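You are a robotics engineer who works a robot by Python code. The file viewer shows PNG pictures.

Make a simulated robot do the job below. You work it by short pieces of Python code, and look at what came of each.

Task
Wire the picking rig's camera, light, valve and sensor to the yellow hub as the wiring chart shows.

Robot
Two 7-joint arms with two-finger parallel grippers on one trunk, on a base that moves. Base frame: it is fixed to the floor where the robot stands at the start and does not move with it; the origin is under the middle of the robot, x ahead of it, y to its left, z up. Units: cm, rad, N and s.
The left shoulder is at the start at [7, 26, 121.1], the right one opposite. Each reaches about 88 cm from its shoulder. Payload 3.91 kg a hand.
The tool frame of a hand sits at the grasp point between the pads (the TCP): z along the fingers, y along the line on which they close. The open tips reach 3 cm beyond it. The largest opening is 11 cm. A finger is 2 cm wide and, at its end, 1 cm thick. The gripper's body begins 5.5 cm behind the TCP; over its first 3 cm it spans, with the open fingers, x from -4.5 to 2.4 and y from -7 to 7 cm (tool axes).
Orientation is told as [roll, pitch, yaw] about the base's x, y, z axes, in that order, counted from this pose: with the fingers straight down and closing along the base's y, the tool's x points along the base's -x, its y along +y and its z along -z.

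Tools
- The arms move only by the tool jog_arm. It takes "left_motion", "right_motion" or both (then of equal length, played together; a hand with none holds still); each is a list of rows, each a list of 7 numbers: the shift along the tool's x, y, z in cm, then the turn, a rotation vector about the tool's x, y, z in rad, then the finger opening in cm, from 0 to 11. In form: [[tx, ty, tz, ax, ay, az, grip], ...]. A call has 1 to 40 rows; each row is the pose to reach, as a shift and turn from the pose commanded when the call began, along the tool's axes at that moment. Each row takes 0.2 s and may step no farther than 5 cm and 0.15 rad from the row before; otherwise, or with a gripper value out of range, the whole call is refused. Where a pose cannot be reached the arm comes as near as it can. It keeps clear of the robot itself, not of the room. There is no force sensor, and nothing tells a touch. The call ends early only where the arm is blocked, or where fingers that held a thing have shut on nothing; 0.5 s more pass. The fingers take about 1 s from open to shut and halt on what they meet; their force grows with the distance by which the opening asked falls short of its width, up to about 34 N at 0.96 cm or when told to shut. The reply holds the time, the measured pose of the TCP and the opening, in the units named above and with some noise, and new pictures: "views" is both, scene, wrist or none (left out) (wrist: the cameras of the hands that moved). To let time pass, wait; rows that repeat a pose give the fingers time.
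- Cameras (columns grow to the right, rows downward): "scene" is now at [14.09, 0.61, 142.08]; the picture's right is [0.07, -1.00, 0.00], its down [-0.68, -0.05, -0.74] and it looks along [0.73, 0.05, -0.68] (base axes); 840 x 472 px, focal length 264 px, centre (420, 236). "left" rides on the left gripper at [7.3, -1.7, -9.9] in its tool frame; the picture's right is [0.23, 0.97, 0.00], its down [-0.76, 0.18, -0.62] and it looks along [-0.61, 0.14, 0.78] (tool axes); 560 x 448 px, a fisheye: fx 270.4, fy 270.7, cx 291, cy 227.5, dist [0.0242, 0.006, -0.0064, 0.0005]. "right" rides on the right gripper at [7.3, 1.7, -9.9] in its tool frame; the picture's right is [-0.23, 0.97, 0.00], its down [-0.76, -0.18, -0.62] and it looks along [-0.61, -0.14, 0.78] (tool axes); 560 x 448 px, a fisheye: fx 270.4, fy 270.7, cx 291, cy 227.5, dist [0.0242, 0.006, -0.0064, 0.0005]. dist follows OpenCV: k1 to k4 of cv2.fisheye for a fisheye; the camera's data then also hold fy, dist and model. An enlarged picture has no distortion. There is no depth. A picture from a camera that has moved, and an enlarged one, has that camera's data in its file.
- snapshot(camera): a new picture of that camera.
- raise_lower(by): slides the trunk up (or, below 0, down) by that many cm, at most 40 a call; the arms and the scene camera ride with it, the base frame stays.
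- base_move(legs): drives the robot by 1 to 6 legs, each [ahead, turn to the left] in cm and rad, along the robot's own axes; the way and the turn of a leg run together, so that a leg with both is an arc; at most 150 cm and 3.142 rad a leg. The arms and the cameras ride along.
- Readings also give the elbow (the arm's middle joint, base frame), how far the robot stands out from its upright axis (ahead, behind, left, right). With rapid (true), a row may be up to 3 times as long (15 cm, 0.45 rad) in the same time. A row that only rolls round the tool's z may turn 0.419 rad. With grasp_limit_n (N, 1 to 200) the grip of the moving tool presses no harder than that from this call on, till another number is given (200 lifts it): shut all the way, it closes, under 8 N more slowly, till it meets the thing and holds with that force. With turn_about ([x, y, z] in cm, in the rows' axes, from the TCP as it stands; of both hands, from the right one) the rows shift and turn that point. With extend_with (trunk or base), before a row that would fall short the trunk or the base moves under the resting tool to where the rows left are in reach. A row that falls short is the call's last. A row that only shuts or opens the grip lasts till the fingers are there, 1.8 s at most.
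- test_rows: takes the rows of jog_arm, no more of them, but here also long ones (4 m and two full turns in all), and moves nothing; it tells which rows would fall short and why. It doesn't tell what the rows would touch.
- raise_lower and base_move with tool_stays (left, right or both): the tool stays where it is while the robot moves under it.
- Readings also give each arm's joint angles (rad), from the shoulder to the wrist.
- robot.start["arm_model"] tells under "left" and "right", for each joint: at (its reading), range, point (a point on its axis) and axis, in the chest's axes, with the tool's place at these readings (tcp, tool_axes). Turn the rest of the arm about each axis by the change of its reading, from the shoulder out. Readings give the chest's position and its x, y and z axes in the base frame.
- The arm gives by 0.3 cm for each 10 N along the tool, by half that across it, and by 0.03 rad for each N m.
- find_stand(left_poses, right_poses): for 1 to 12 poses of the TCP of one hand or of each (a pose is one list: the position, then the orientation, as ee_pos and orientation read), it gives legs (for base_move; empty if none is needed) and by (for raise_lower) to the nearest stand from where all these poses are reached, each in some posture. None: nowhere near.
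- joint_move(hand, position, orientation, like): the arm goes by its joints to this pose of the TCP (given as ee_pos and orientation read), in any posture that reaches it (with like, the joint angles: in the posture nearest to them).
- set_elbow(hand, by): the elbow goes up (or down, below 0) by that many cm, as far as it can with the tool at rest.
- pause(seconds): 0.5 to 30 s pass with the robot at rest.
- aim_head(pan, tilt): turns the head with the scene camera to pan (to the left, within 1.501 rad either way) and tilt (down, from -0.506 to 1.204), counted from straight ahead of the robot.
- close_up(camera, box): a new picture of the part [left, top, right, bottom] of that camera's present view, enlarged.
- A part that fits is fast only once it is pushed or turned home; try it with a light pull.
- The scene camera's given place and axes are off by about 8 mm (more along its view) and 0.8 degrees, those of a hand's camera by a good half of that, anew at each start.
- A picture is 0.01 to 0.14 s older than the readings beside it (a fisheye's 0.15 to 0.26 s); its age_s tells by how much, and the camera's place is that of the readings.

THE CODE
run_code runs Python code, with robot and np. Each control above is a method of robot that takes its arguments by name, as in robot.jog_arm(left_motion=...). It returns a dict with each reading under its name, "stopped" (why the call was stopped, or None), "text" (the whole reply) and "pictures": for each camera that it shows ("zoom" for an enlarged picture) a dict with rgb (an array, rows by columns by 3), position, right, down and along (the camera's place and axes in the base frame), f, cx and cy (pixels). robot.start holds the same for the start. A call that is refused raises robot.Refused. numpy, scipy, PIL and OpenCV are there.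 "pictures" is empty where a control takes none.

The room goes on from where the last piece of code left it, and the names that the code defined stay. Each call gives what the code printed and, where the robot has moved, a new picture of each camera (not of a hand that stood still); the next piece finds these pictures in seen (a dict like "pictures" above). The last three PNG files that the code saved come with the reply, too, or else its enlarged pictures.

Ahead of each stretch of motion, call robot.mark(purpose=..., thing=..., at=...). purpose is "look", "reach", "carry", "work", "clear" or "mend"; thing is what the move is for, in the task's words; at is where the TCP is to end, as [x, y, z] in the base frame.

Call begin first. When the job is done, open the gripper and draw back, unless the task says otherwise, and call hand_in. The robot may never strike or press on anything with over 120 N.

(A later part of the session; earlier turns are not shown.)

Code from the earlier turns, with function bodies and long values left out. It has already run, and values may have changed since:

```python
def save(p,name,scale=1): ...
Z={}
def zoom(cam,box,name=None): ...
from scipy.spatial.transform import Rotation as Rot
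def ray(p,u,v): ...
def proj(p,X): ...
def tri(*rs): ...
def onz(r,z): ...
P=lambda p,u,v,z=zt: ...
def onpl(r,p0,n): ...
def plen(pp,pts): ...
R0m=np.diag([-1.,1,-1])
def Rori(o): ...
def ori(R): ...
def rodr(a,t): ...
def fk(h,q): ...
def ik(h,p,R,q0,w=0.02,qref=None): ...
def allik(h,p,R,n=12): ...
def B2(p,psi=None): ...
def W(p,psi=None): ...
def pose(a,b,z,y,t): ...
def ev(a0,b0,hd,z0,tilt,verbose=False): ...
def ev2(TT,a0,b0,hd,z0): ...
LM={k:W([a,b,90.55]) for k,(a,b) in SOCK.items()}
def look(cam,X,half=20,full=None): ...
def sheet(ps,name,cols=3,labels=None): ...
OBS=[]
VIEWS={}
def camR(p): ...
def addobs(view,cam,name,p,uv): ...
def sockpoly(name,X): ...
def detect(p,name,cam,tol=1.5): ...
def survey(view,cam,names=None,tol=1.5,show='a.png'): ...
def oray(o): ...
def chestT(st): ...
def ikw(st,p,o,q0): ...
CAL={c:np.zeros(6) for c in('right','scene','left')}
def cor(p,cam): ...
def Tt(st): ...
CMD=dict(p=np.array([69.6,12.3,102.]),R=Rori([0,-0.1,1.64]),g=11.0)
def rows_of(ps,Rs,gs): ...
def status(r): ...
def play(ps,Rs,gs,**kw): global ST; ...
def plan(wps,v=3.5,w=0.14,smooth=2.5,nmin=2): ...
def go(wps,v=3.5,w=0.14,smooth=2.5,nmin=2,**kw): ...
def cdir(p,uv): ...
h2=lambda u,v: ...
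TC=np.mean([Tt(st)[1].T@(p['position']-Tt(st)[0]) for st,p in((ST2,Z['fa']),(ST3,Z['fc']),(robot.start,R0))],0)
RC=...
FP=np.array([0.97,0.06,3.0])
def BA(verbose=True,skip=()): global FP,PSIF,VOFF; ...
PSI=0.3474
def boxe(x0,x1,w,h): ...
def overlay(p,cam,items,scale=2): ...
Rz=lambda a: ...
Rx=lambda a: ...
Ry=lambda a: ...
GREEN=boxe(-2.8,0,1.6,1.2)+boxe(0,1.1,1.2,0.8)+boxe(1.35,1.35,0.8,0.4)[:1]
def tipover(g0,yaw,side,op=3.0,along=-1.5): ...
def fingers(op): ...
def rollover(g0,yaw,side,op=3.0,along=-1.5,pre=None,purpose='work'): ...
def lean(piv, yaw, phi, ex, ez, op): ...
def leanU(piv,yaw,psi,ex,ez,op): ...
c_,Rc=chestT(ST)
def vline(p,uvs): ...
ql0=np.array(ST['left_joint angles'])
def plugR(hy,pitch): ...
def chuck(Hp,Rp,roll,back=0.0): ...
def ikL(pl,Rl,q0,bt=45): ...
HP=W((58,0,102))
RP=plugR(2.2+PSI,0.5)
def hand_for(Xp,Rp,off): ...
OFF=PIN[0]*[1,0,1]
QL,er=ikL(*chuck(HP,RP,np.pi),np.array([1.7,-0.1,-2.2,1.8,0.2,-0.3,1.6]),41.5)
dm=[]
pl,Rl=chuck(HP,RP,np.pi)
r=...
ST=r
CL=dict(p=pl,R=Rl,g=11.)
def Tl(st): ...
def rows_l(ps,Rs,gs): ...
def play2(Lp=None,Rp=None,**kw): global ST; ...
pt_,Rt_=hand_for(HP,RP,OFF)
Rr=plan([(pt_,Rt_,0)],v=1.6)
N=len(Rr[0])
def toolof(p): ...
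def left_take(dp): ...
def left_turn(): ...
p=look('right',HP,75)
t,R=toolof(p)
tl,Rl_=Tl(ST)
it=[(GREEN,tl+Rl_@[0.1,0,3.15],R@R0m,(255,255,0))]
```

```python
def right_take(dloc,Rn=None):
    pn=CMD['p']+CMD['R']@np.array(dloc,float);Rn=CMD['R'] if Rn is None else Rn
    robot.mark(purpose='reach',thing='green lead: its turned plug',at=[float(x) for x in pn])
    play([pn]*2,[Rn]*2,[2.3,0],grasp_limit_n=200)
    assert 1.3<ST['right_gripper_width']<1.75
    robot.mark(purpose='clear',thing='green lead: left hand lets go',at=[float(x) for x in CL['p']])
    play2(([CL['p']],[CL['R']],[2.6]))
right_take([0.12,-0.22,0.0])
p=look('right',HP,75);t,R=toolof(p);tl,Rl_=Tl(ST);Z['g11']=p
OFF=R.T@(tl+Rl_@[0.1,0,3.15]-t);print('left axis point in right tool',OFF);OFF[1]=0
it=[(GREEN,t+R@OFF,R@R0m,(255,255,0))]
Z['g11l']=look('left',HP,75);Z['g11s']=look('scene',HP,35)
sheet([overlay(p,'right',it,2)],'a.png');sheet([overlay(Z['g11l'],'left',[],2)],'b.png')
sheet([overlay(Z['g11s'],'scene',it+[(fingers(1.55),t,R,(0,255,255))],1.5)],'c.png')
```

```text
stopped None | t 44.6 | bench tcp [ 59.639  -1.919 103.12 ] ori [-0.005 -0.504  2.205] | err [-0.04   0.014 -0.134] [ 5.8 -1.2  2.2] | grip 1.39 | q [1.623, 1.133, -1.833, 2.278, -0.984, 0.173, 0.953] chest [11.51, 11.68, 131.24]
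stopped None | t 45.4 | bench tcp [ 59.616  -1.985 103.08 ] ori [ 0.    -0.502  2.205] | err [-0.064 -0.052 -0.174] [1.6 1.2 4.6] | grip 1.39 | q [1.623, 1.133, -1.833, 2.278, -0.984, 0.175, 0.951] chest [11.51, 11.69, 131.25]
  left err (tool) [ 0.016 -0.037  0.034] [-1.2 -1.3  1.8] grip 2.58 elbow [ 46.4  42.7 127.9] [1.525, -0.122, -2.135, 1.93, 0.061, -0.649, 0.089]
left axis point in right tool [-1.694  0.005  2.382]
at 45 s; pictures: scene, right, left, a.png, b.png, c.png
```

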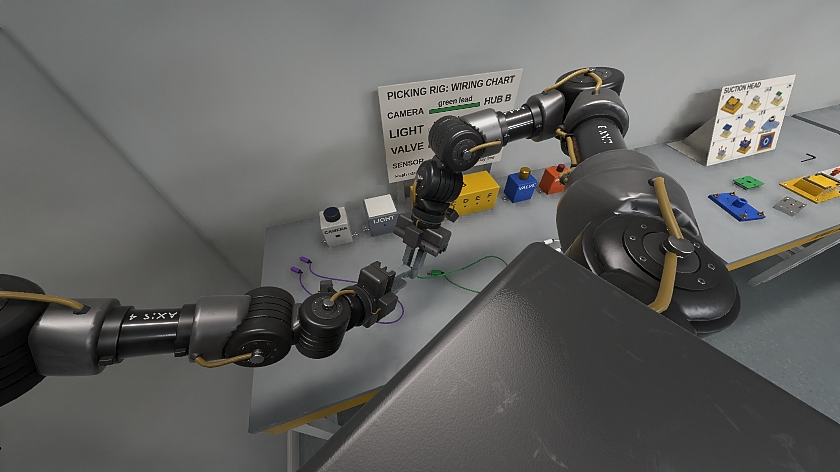

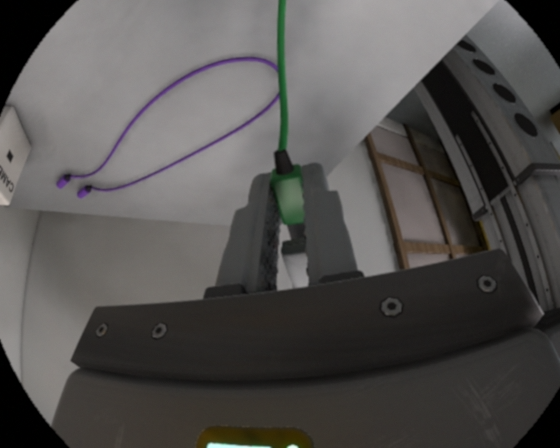

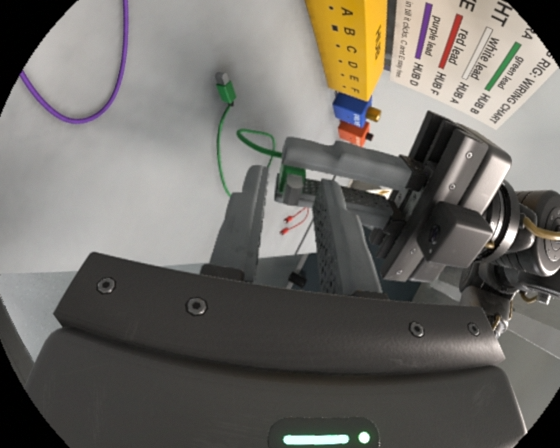

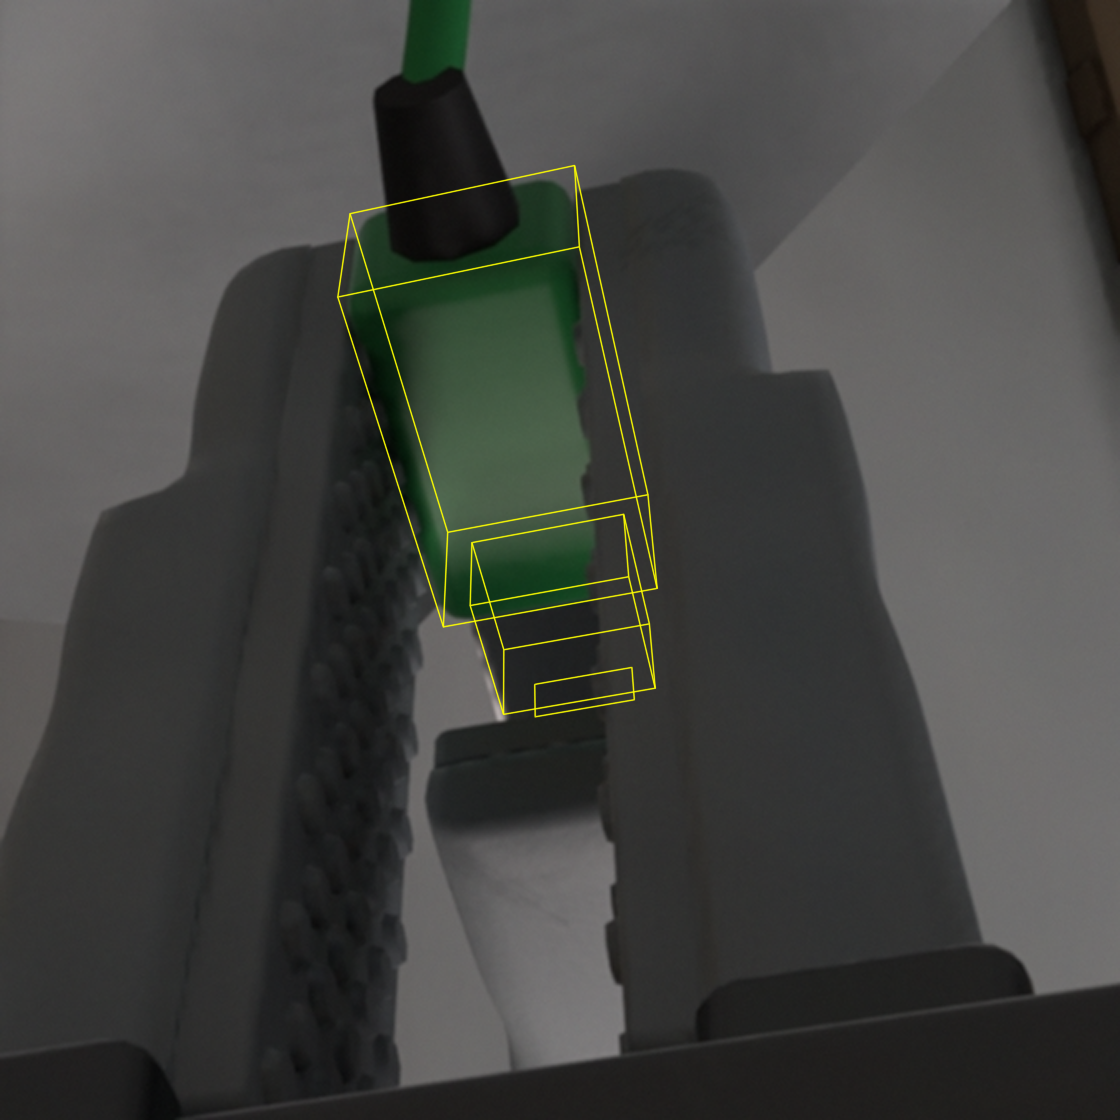

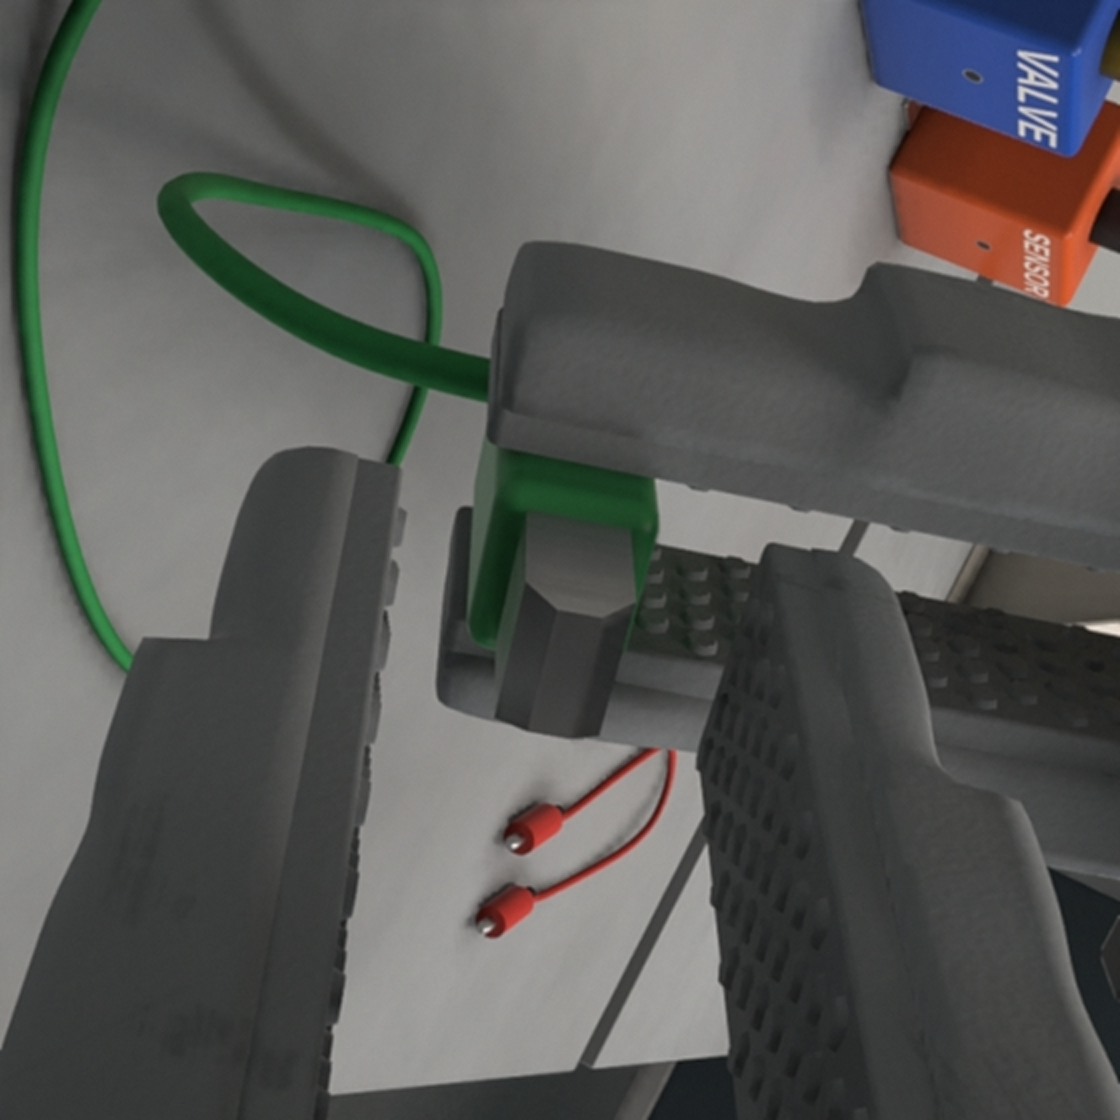

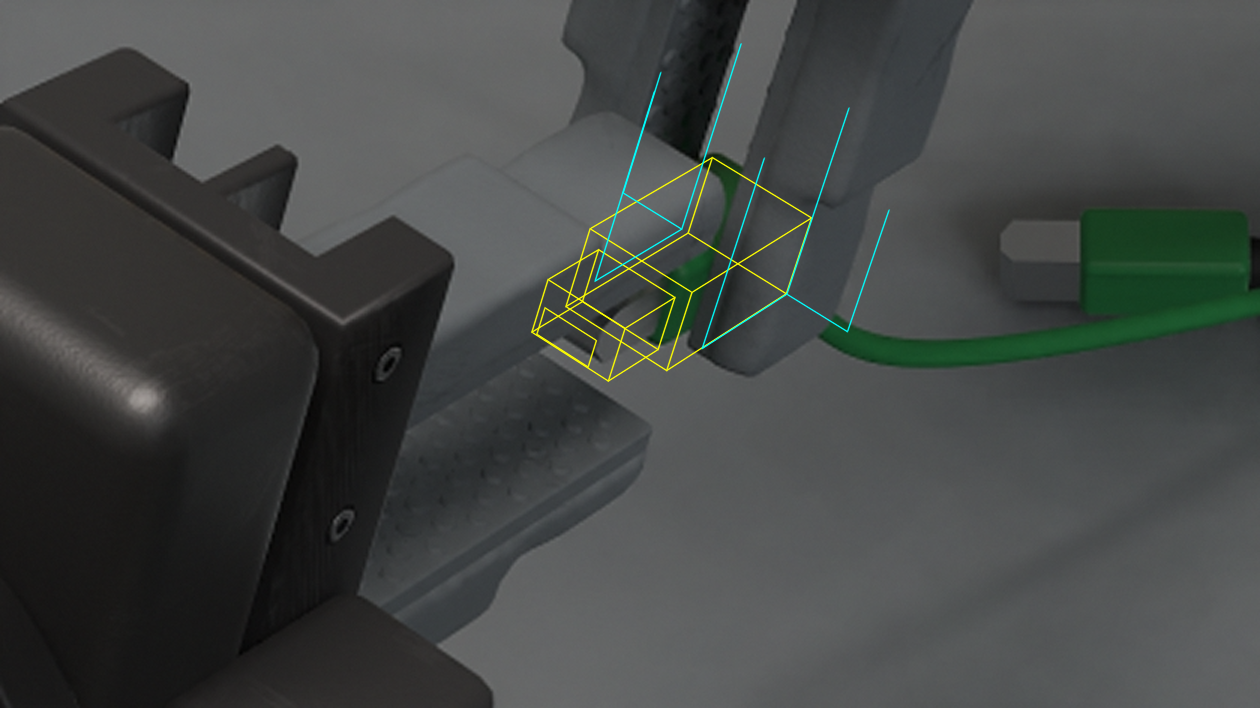

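```python
def seat_left(pl_,t,R,fing,pts,yf=-0.78,yb=-0.6):
    o,d=ray(pl_,*h2(*fing));o=R.T@(o-t);d=R.T@d;F=np.array([-0.97,yf,FP[2]]);o2=F-d*((F-o)@d)
    return [onpl((o2,R.T@ray(pl_,*h2(*uv))[1]),[0,yb,0],np.array([0,1.,0])) for uv in pts]
print(np.array(seat_left(Z['g11l'],t,R,(487,443),[(524,582),(637,601),(556,610),(603,618),(527,513),(630,527)])))
OFF=np.array([-1.70,0,2.26])
RS=Rz(PSI)
def atsock(name,d,dl=0,dz=0,tilt=0.0):
    Rh=RS@Ry(-tilt)@R0m;return LM[name]+W([-d,dl,dz])-Rh@OFF,Rh,0
pre=atsock('B',4.2,dz=0.2)
robot.mark(purpose='carry',thing='green lead: plug to hub B',at=[float(x) for x in atsock('B',0)[0]])
go([(CMD['p']-RP[:,0]*3.5,None,0),(W([74,-18,95]),Rori([0,-0.08,PSI+0.5]),0),pre],v=2.5)
print(survey('v10','right',tol=0.8));print(survey('v10','left',tol=2,show=None));BA(False)
def view(name,model,name2='a.png',half=70,Rpl=None):
    full=robot.snapshot(camera='right')['pictures']['right'];t,R=toolof(full)
    p=look('right',(t+R@OFF+LM[name])/2,half,cor(full,'right'));Rp_=R@(R0m if Rpl is None else Rpl)
    sp=sockpoly(name,LM[name])
    if name in('B','cam'): sp=LM[name]+np.array([W([0,0.65*i,0.45*j]) for i,j in[(-1,-1),(1,-1),(1,1),(-1,1)]])
    it=[(model,t+R@OFF,Rp_,(255,255,0)),([np.r_[sp,sp[:1]]],np.zeros(3),np.eye(3),(255,0,0))]
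    sheet([overlay(p,'right',it,1.5),overlay(p,'right',[],1.5)],name2)
    print('plug origin - socket (bench axes)',B2(t+R@OFF-LM[name]),'plug ori',Rot.from_matrix(RS.T@Rp_).as_rotvec());return p,it
p,it=view('B',GREEN,'b.png')
sheet([overlay(look('left',LM['B']+W([-3,0,0]),35),'left',it,1.5),overlay(look('scene',LM['B']+W([-3,0,0]),25),'scene',it,1)],'c.png')
```

```text
[[-2.736 -0.6    2.506]
 [-2.677 -0.6    1.647]
 [-3.045 -0.6    2.266]
 [-3.024 -0.6    1.915]
 [-1.658 -0.6    2.493]
 [-1.532 -0.6    1.66 ]]
stopped None | t 49.9 | bench tcp [ 80.273 -19.568  92.03 ] ori [-0.004 -0.002 -0.002] | err [-0.082 -0.041 -0.041] [-4.  -2.  -2.4] | grip 1.39 | q [1.478, 1.077, -1.906, 1.491, -1.154, -0.014, 2.435] chest [11.51, 11.68, 131.22]
['A 0.07', 'D 0.06', 'E 0.07', 'F 0.08', 'valve 0.11']
['A 0.08', 'B 0.10', 'E 0.07', 'F 0.02', 'valve 0.06', 'sens 0.08']
psi 0.3433 rms 0.53 worst [('v5', 'right', 'B', 2.1), ('v5', 'right', 'A', 2.0), ('v3', 'right', 'B', 1.1)]
right cal [-0.013  0.095  0.688] [-3.682 -2.611 -0.366] sd [0.023 0.06  0.067] [1.334 1.349 1.188] finger [0.983 0.121 2.747] [0.014 0.019 0.095] 1.08 B [ 86.224 -19.648  89.757]
plug origin - socket (bench axes) [-4.211  0.065 -0.042] plug ori [-0.003 -0.002 -0.002]
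at 50 s; pictures: scene, right, a.png, b.png, c.png
```

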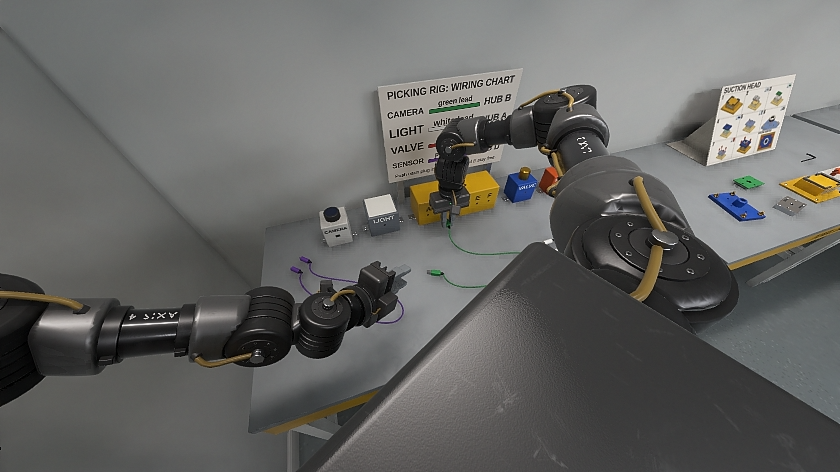

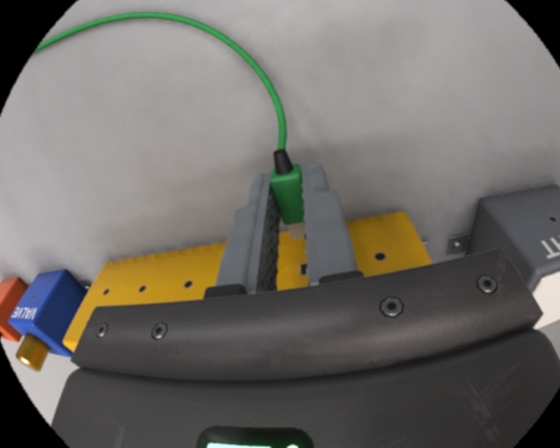

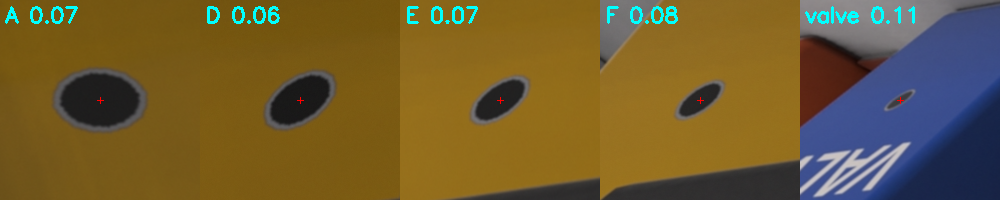

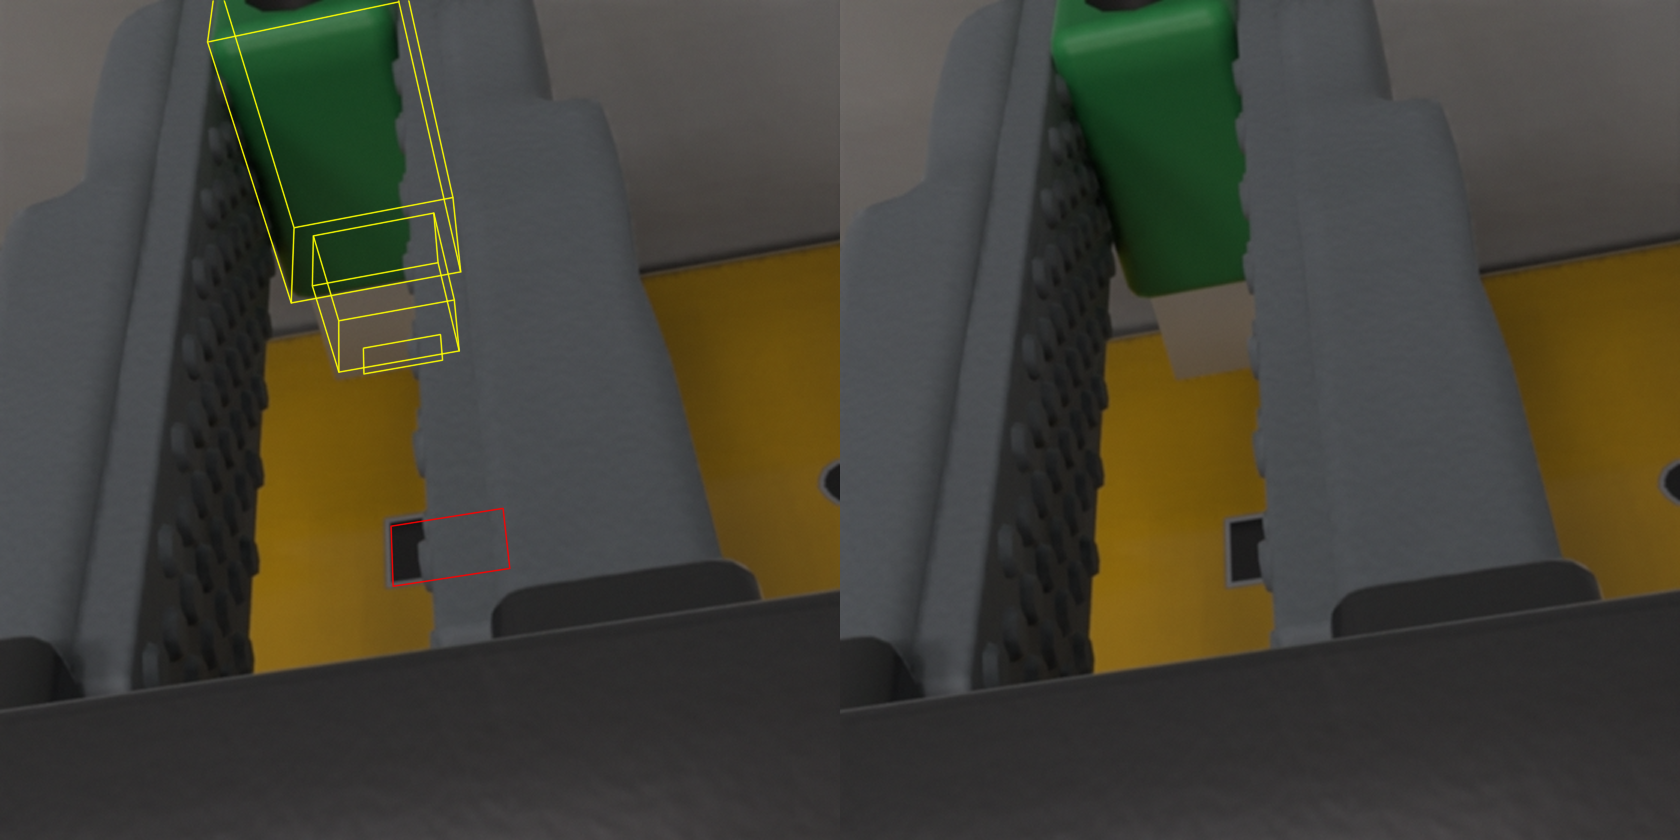

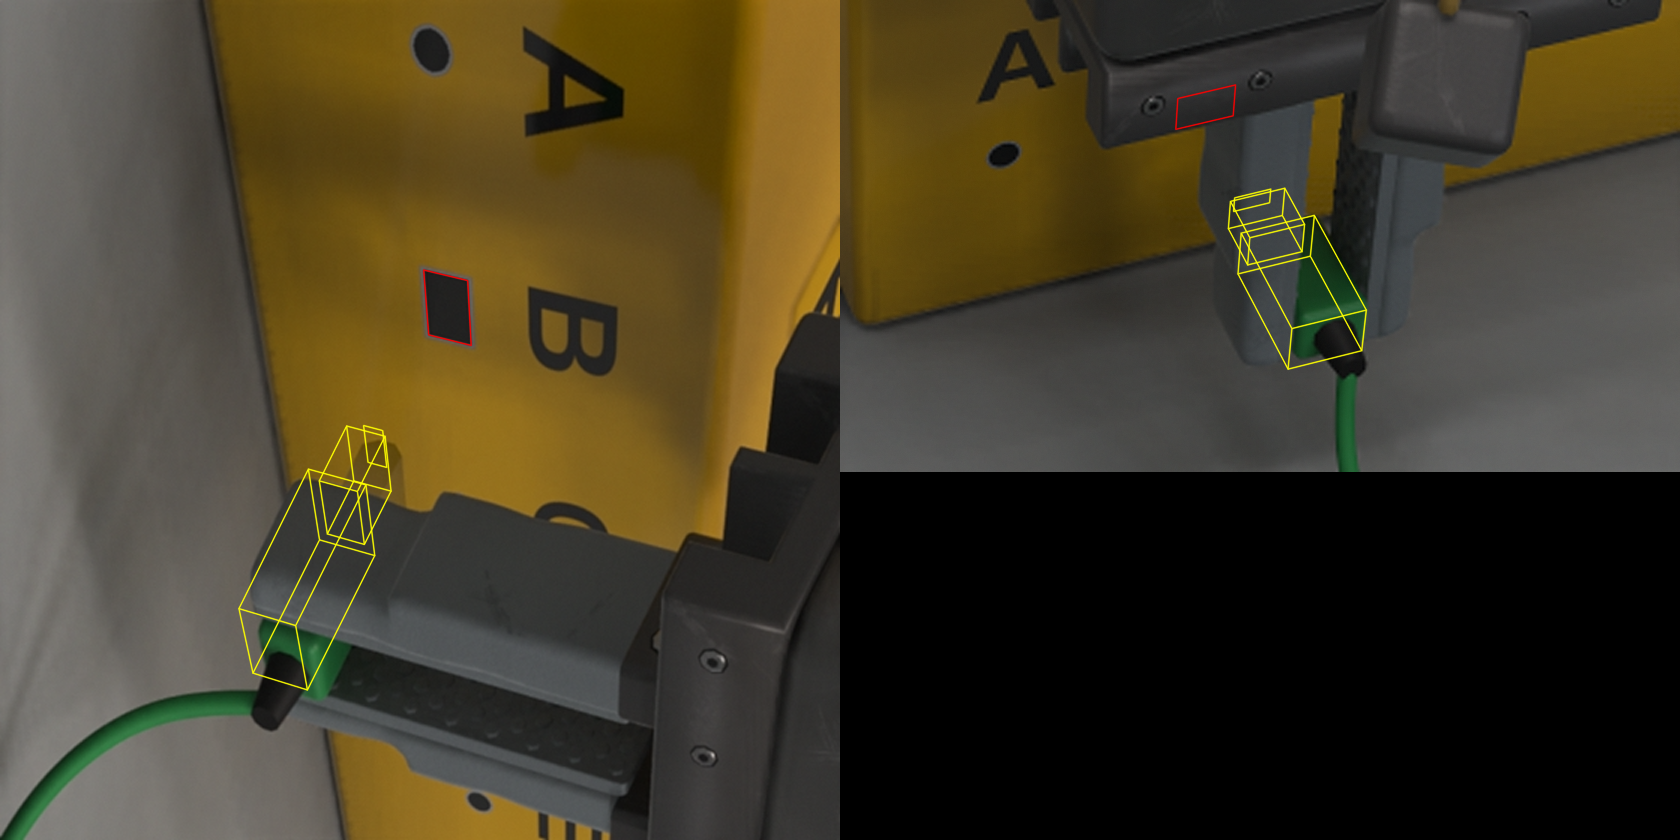

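```python
class VS(dict):
    def get(s,k,d=None): return dict.get(s,k,(0.07,0.003))
VSIG=VS({'v0':(0.12,0.003)})
BA(False)
def corv(p,cam,view):
    R=camR(p);c=CAL[cam]+VOFF[(view,cam)];q=dict(p);R2=R@Rot.from_rotvec(c[3:]).as_matrix()
    q.update(position=np.array(p['position'])+R@c[:3],right=R2[:,0],down=R2[:,1],along=R2[:,2],cor=True);return q
def truetool(view):
    t0,Rv=VIEWS[(view,'right')];c=CAL['right']+VOFF[(view,'right')]
    tc=t0+Rv@c[:3];Rc_=Rv@Rot.from_rotvec(c[3:]).as_matrix()
    R=Rc_@(RC@Rot.from_rotvec(CAL['right'][3:]).as_matrix()).T
    return tc-R@(TC+RC@CAL['right'][:3]),R
RPL=R0m.copy()
def show(vw,name,model,left=True,half=55,f='b.png'):
    t,R=truetool(vw);Rp_=R@RPL;X=t+R@OFF
    sp=sockpoly(name,LM[name])
    if name in('B','cam'): sp=LM[name]+np.array([W([0,0.65*i,0.45*j]) for i,j in[(-1,-1),(1,-1),(1,1),(-1,1)]])
    it=[(model,X,Rp_,(255,255,0)),([np.r_[sp,sp[:1]]],np.zeros(3),np.eye(3),(255,0,0))]
    ims=[]
    for cam,hf in(('right',half),('left',25)):
        if (vw,cam) not in VOFF or(cam=='left' and not left): continue
        full=corv(robot.snapshot(camera=cam)['pictures'][cam],cam,vw)
        p=corv(look(cam,(X+LM[name])/2,hf,full),cam,vw);Z[vw+cam]=p;ims+=[overlay(p,cam,it,1.5),overlay(p,cam,[],1.5)]
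    sheet(ims,f,2)
    d=B2(X-LM[name]);print('plug origin - socket (bench axes)',d,'plug ori',Rot.from_matrix(RS.T@Rp_).as_rotvec());return d
OFF=np.array([-1.60,0,FP[2]-0.73])
d=show('v10','B',GREEN)
```

```text
psi 0.3469 rms 0.33 worst [('v3', 'right', 'B', 1.1), ('v5', 'right', 'B', 1.0), ('v5', 'right', 'A', 1.0)]
right cal [-0.024  0.061  0.8  ] [-2.445 -1.43  -1.74 ] sd [0.03  0.08  0.096] [2.12  1.896 1.623] finger [0.979 0.107 2.819] [0.014 0.021 0.125] 0.69 B [ 86.254 -19.6    89.645]
plug origin - socket (bench axes) [-4.391  0.057  0.337] plug ori [-0.006 -0.002  0.003]
at 50 s; pictures: b.png
```

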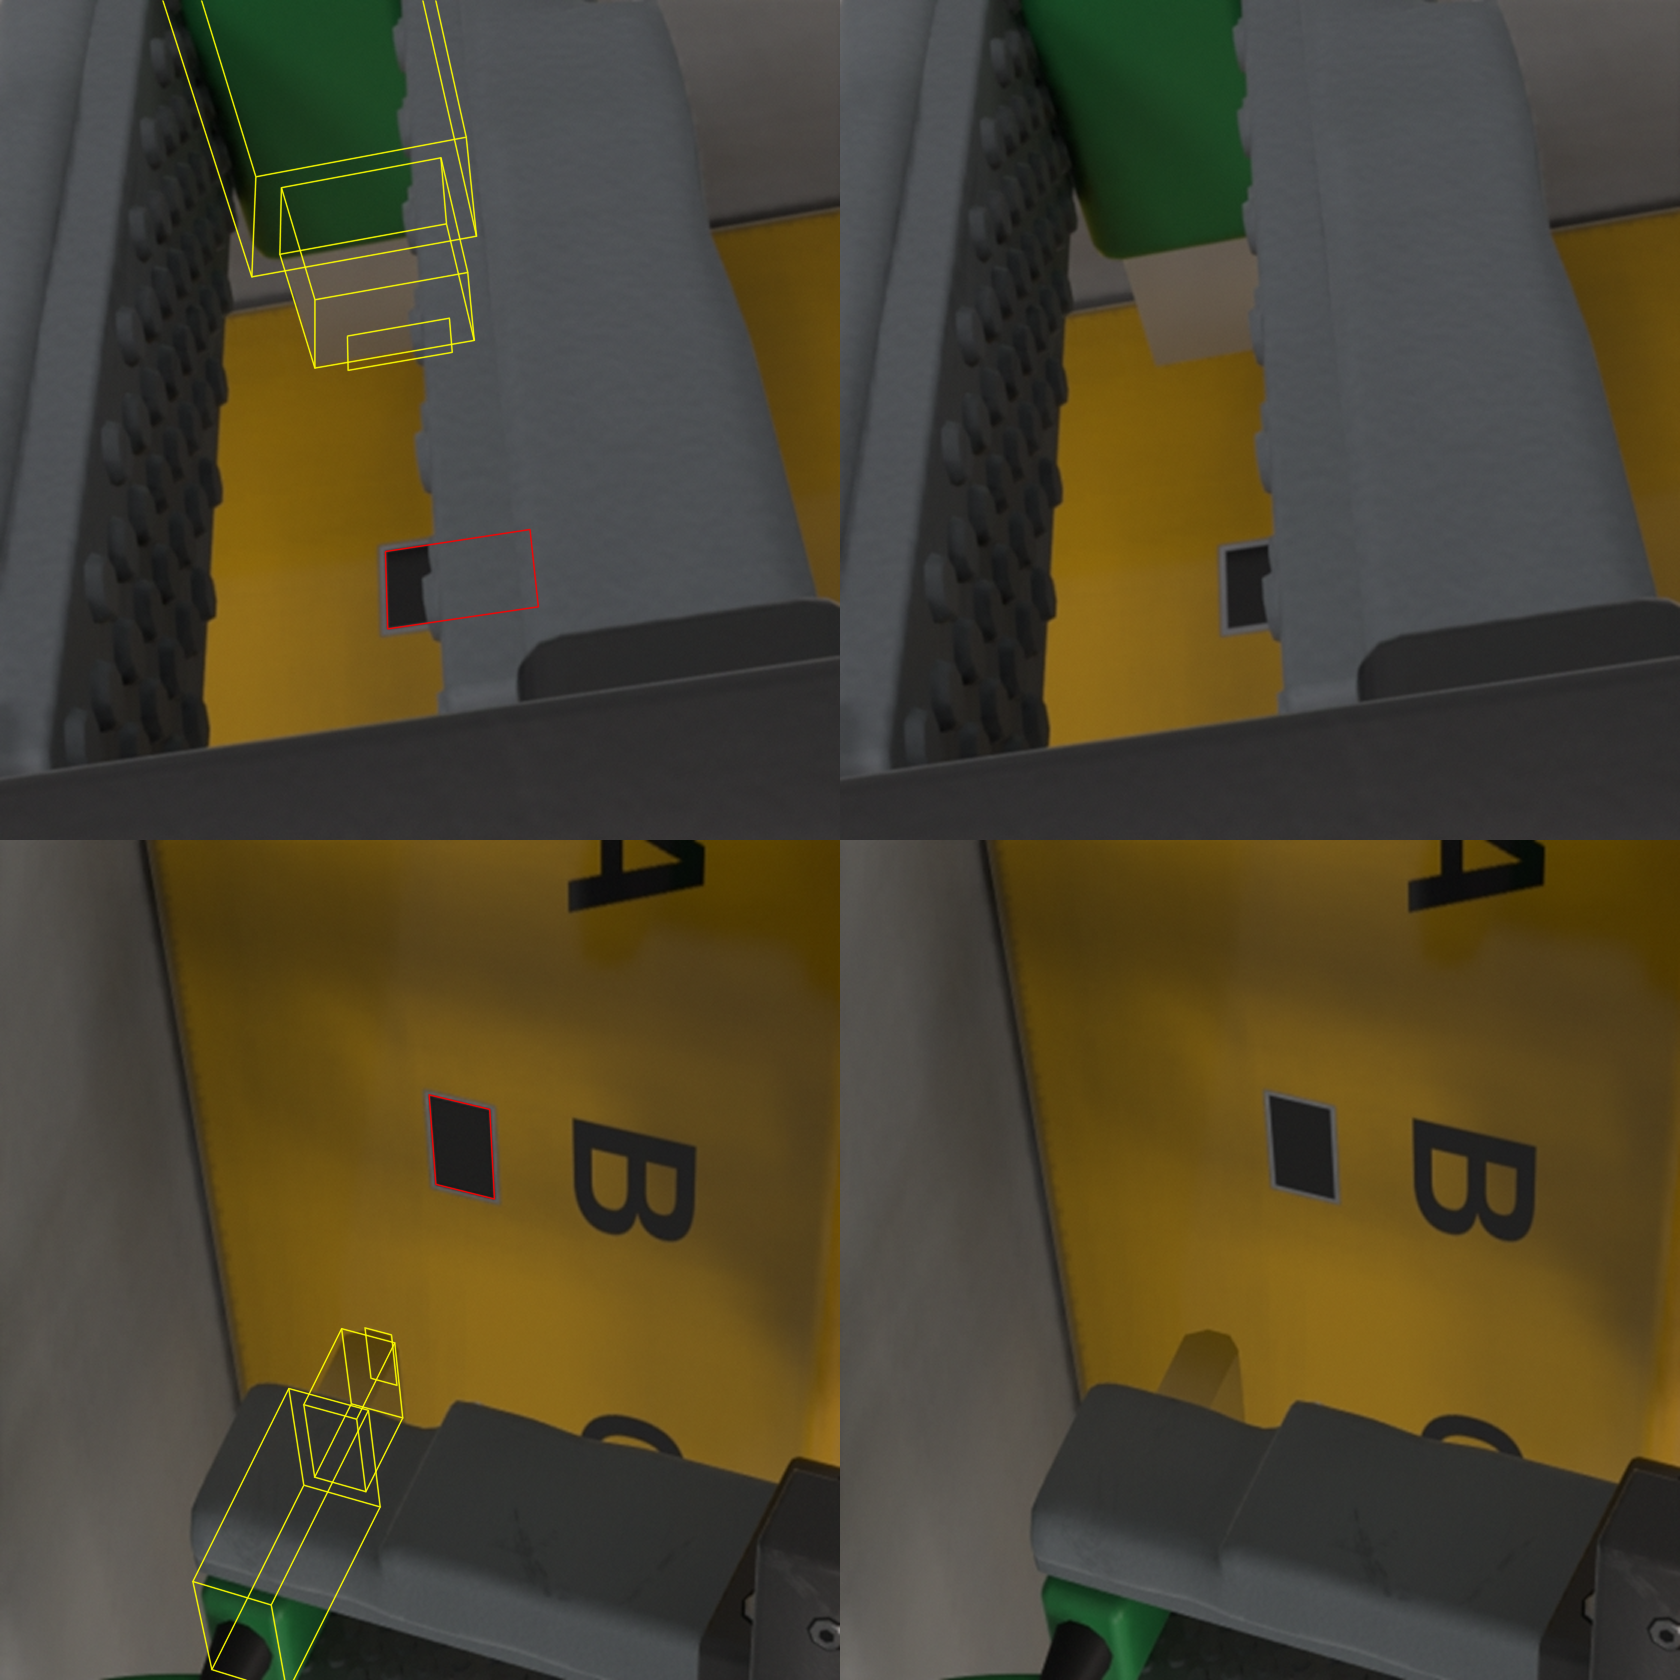

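```python
def check(vw,name,model,left=True,**kw):
    a=survey(vw,'right',tol=0.7,show=None);b=survey(vw,'left',tol=1.2,show=None) if left else None;print(a,b);BA(False)
    return show(vw,name,model,left,**kw)
go([(CMD['p']+W([-1.65-d[0],-d[1],-d[2]-0.02]),None,0)],v=1.2,smooth=2)
d=check('v11','B',GREEN)
```

```text
stopped None | t 51.1 | bench tcp [ 83.235 -19.407  91.74 ] ori [-0.002  0.    -0.   ] | err [0.139 0.178 0.026] [-2.   0.  -0.4] | grip 1.39 | q [1.47, 1.016, -1.906, 1.34, -1.15, 0.04, 2.356] chest [11.52, 11.69, 131.22]
['A 0.04', 'D 0.04', 'E 0.07', 'F 0.06', 'valve 0.10'] ['A 0.04', 'B 0.48', 'D 0.06', 'E 0.05', 'F 0.07', 'valve 0.02', 'sens 0.11']
psi 0.3479 rms 0.56 worst [('v11', 'left', 'B', 4.0), ('v11', 'left', 'A', 1.5), ('v3', 'right', 'B', 1.1)]
right cal [-0.024  0.078  0.764] [-2.219 -1.593 -1.955] sd [0.027 0.079 0.092] [2.004 1.702 1.56 ] finger [0.981 0.113 2.801] [0.014 0.021 0.126] 0.77 B [ 86.315 -19.618  89.656]
plug origin - socket (bench axes) [-1.718  0.049 -0.034] plug ori [-0.004  0.002 -0.002]
at 51 s; pictures: scene, right, b.png
```

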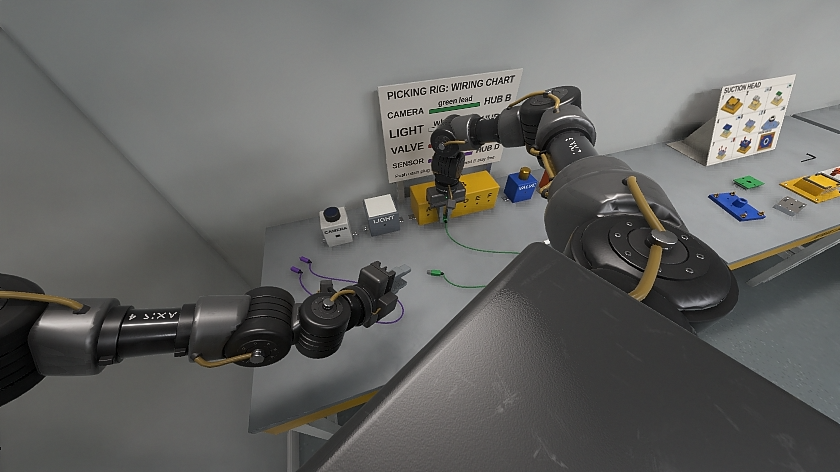

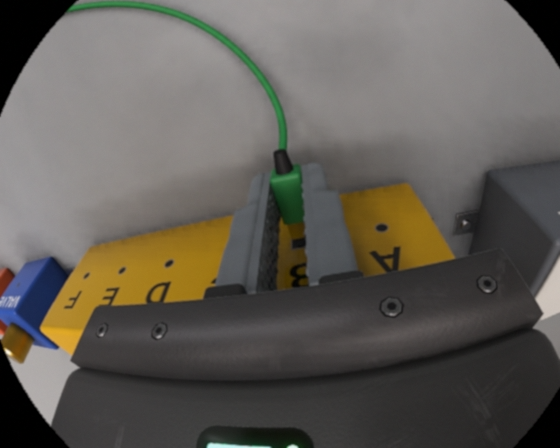

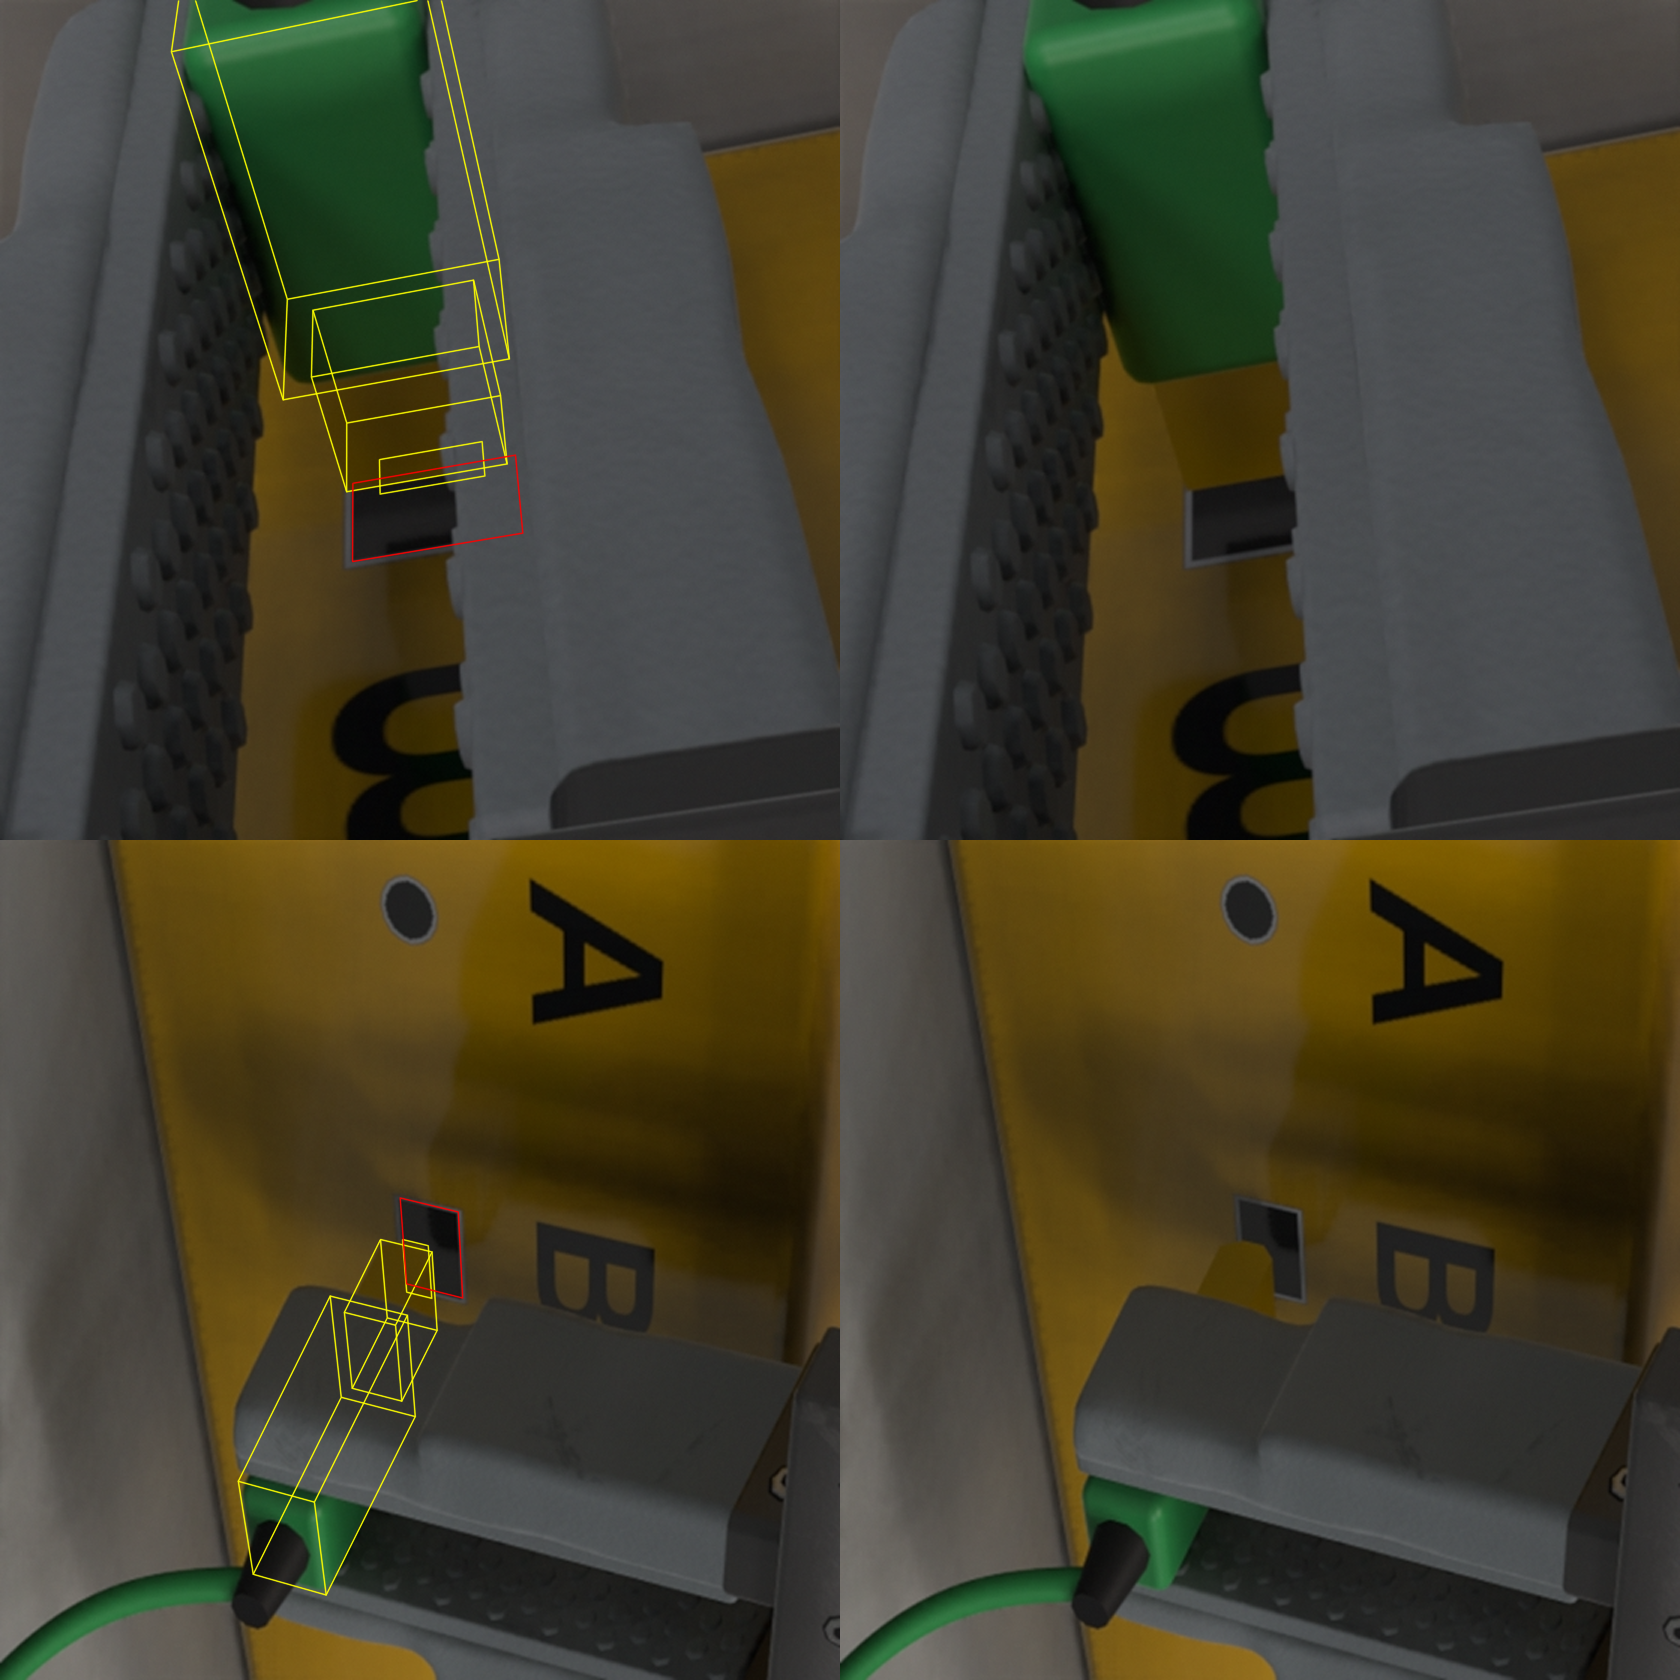

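```python
OBS[:]=[o for o in OBS if not(o['view']=='v11' and o['cam']=='left' and o['name']=='B')]
_detect=detect
def detect(p,name,cam,tol=1.5):
    b=_detect(p,name,cam,tol);return b if b and b[0]<0.22 else None
def push(d,name,over=0.35,v=0.45):
    p0=CMD['p']+W([0,-d[1],-d[2]]);tg=p0+W([-d[0]+over,0,0])
    robot.mark(purpose='work',thing=name,at=[float(x) for x in tg])
    go([(p0+W([0.15,0,0]),None,0),(tg,None,0)],v=v,smooth=1.5)
push(d,'green lead: push its plug into hub B')
d=check('v12','B',GREEN)
```

```text
stopped None | t 52.8 | bench tcp [ 84.615 -19.62   91.8  ] ori [-0.003  0.013  0.002] | err [-0.549  0.014  0.052] [-3.  13.   1.6] | grip 1.39 | q [1.466, 0.97, -1.911, 1.225, -1.159, 0.091, 2.293] chest [11.39, 11.67, 131.2]
['A 0.08', 'C 0.07', 'D 0.07', 'E 0.05', 'F 0.08', 'valve 0.08'] ['A 0.05', 'D 0.07', 'E 0.05', 'F 0.05', 'valve 0.06', 'sens 0.10']
psi 0.3487 rms 0.38 worst [('v12', 'right', 'C', 1.2), ('v5', 'right', 'B', 1.2), ('v5', 'right', 'A', 1.2)]
right cal [-0.032  0.08   0.744] [-2.378 -1.131 -2.346] sd [0.025 0.079 0.09 ] [1.934 1.57  1.516] finger [0.983 0.118 2.798] [0.014 0.021 0.126] 0.96 B [ 86.364 -19.619  89.656]
plug origin - socket (bench axes) [-0.164 -0.03  -0.041] plug ori [-0.004  0.014  0.002]
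at 53 s; pictures: scene, right, b.png
```

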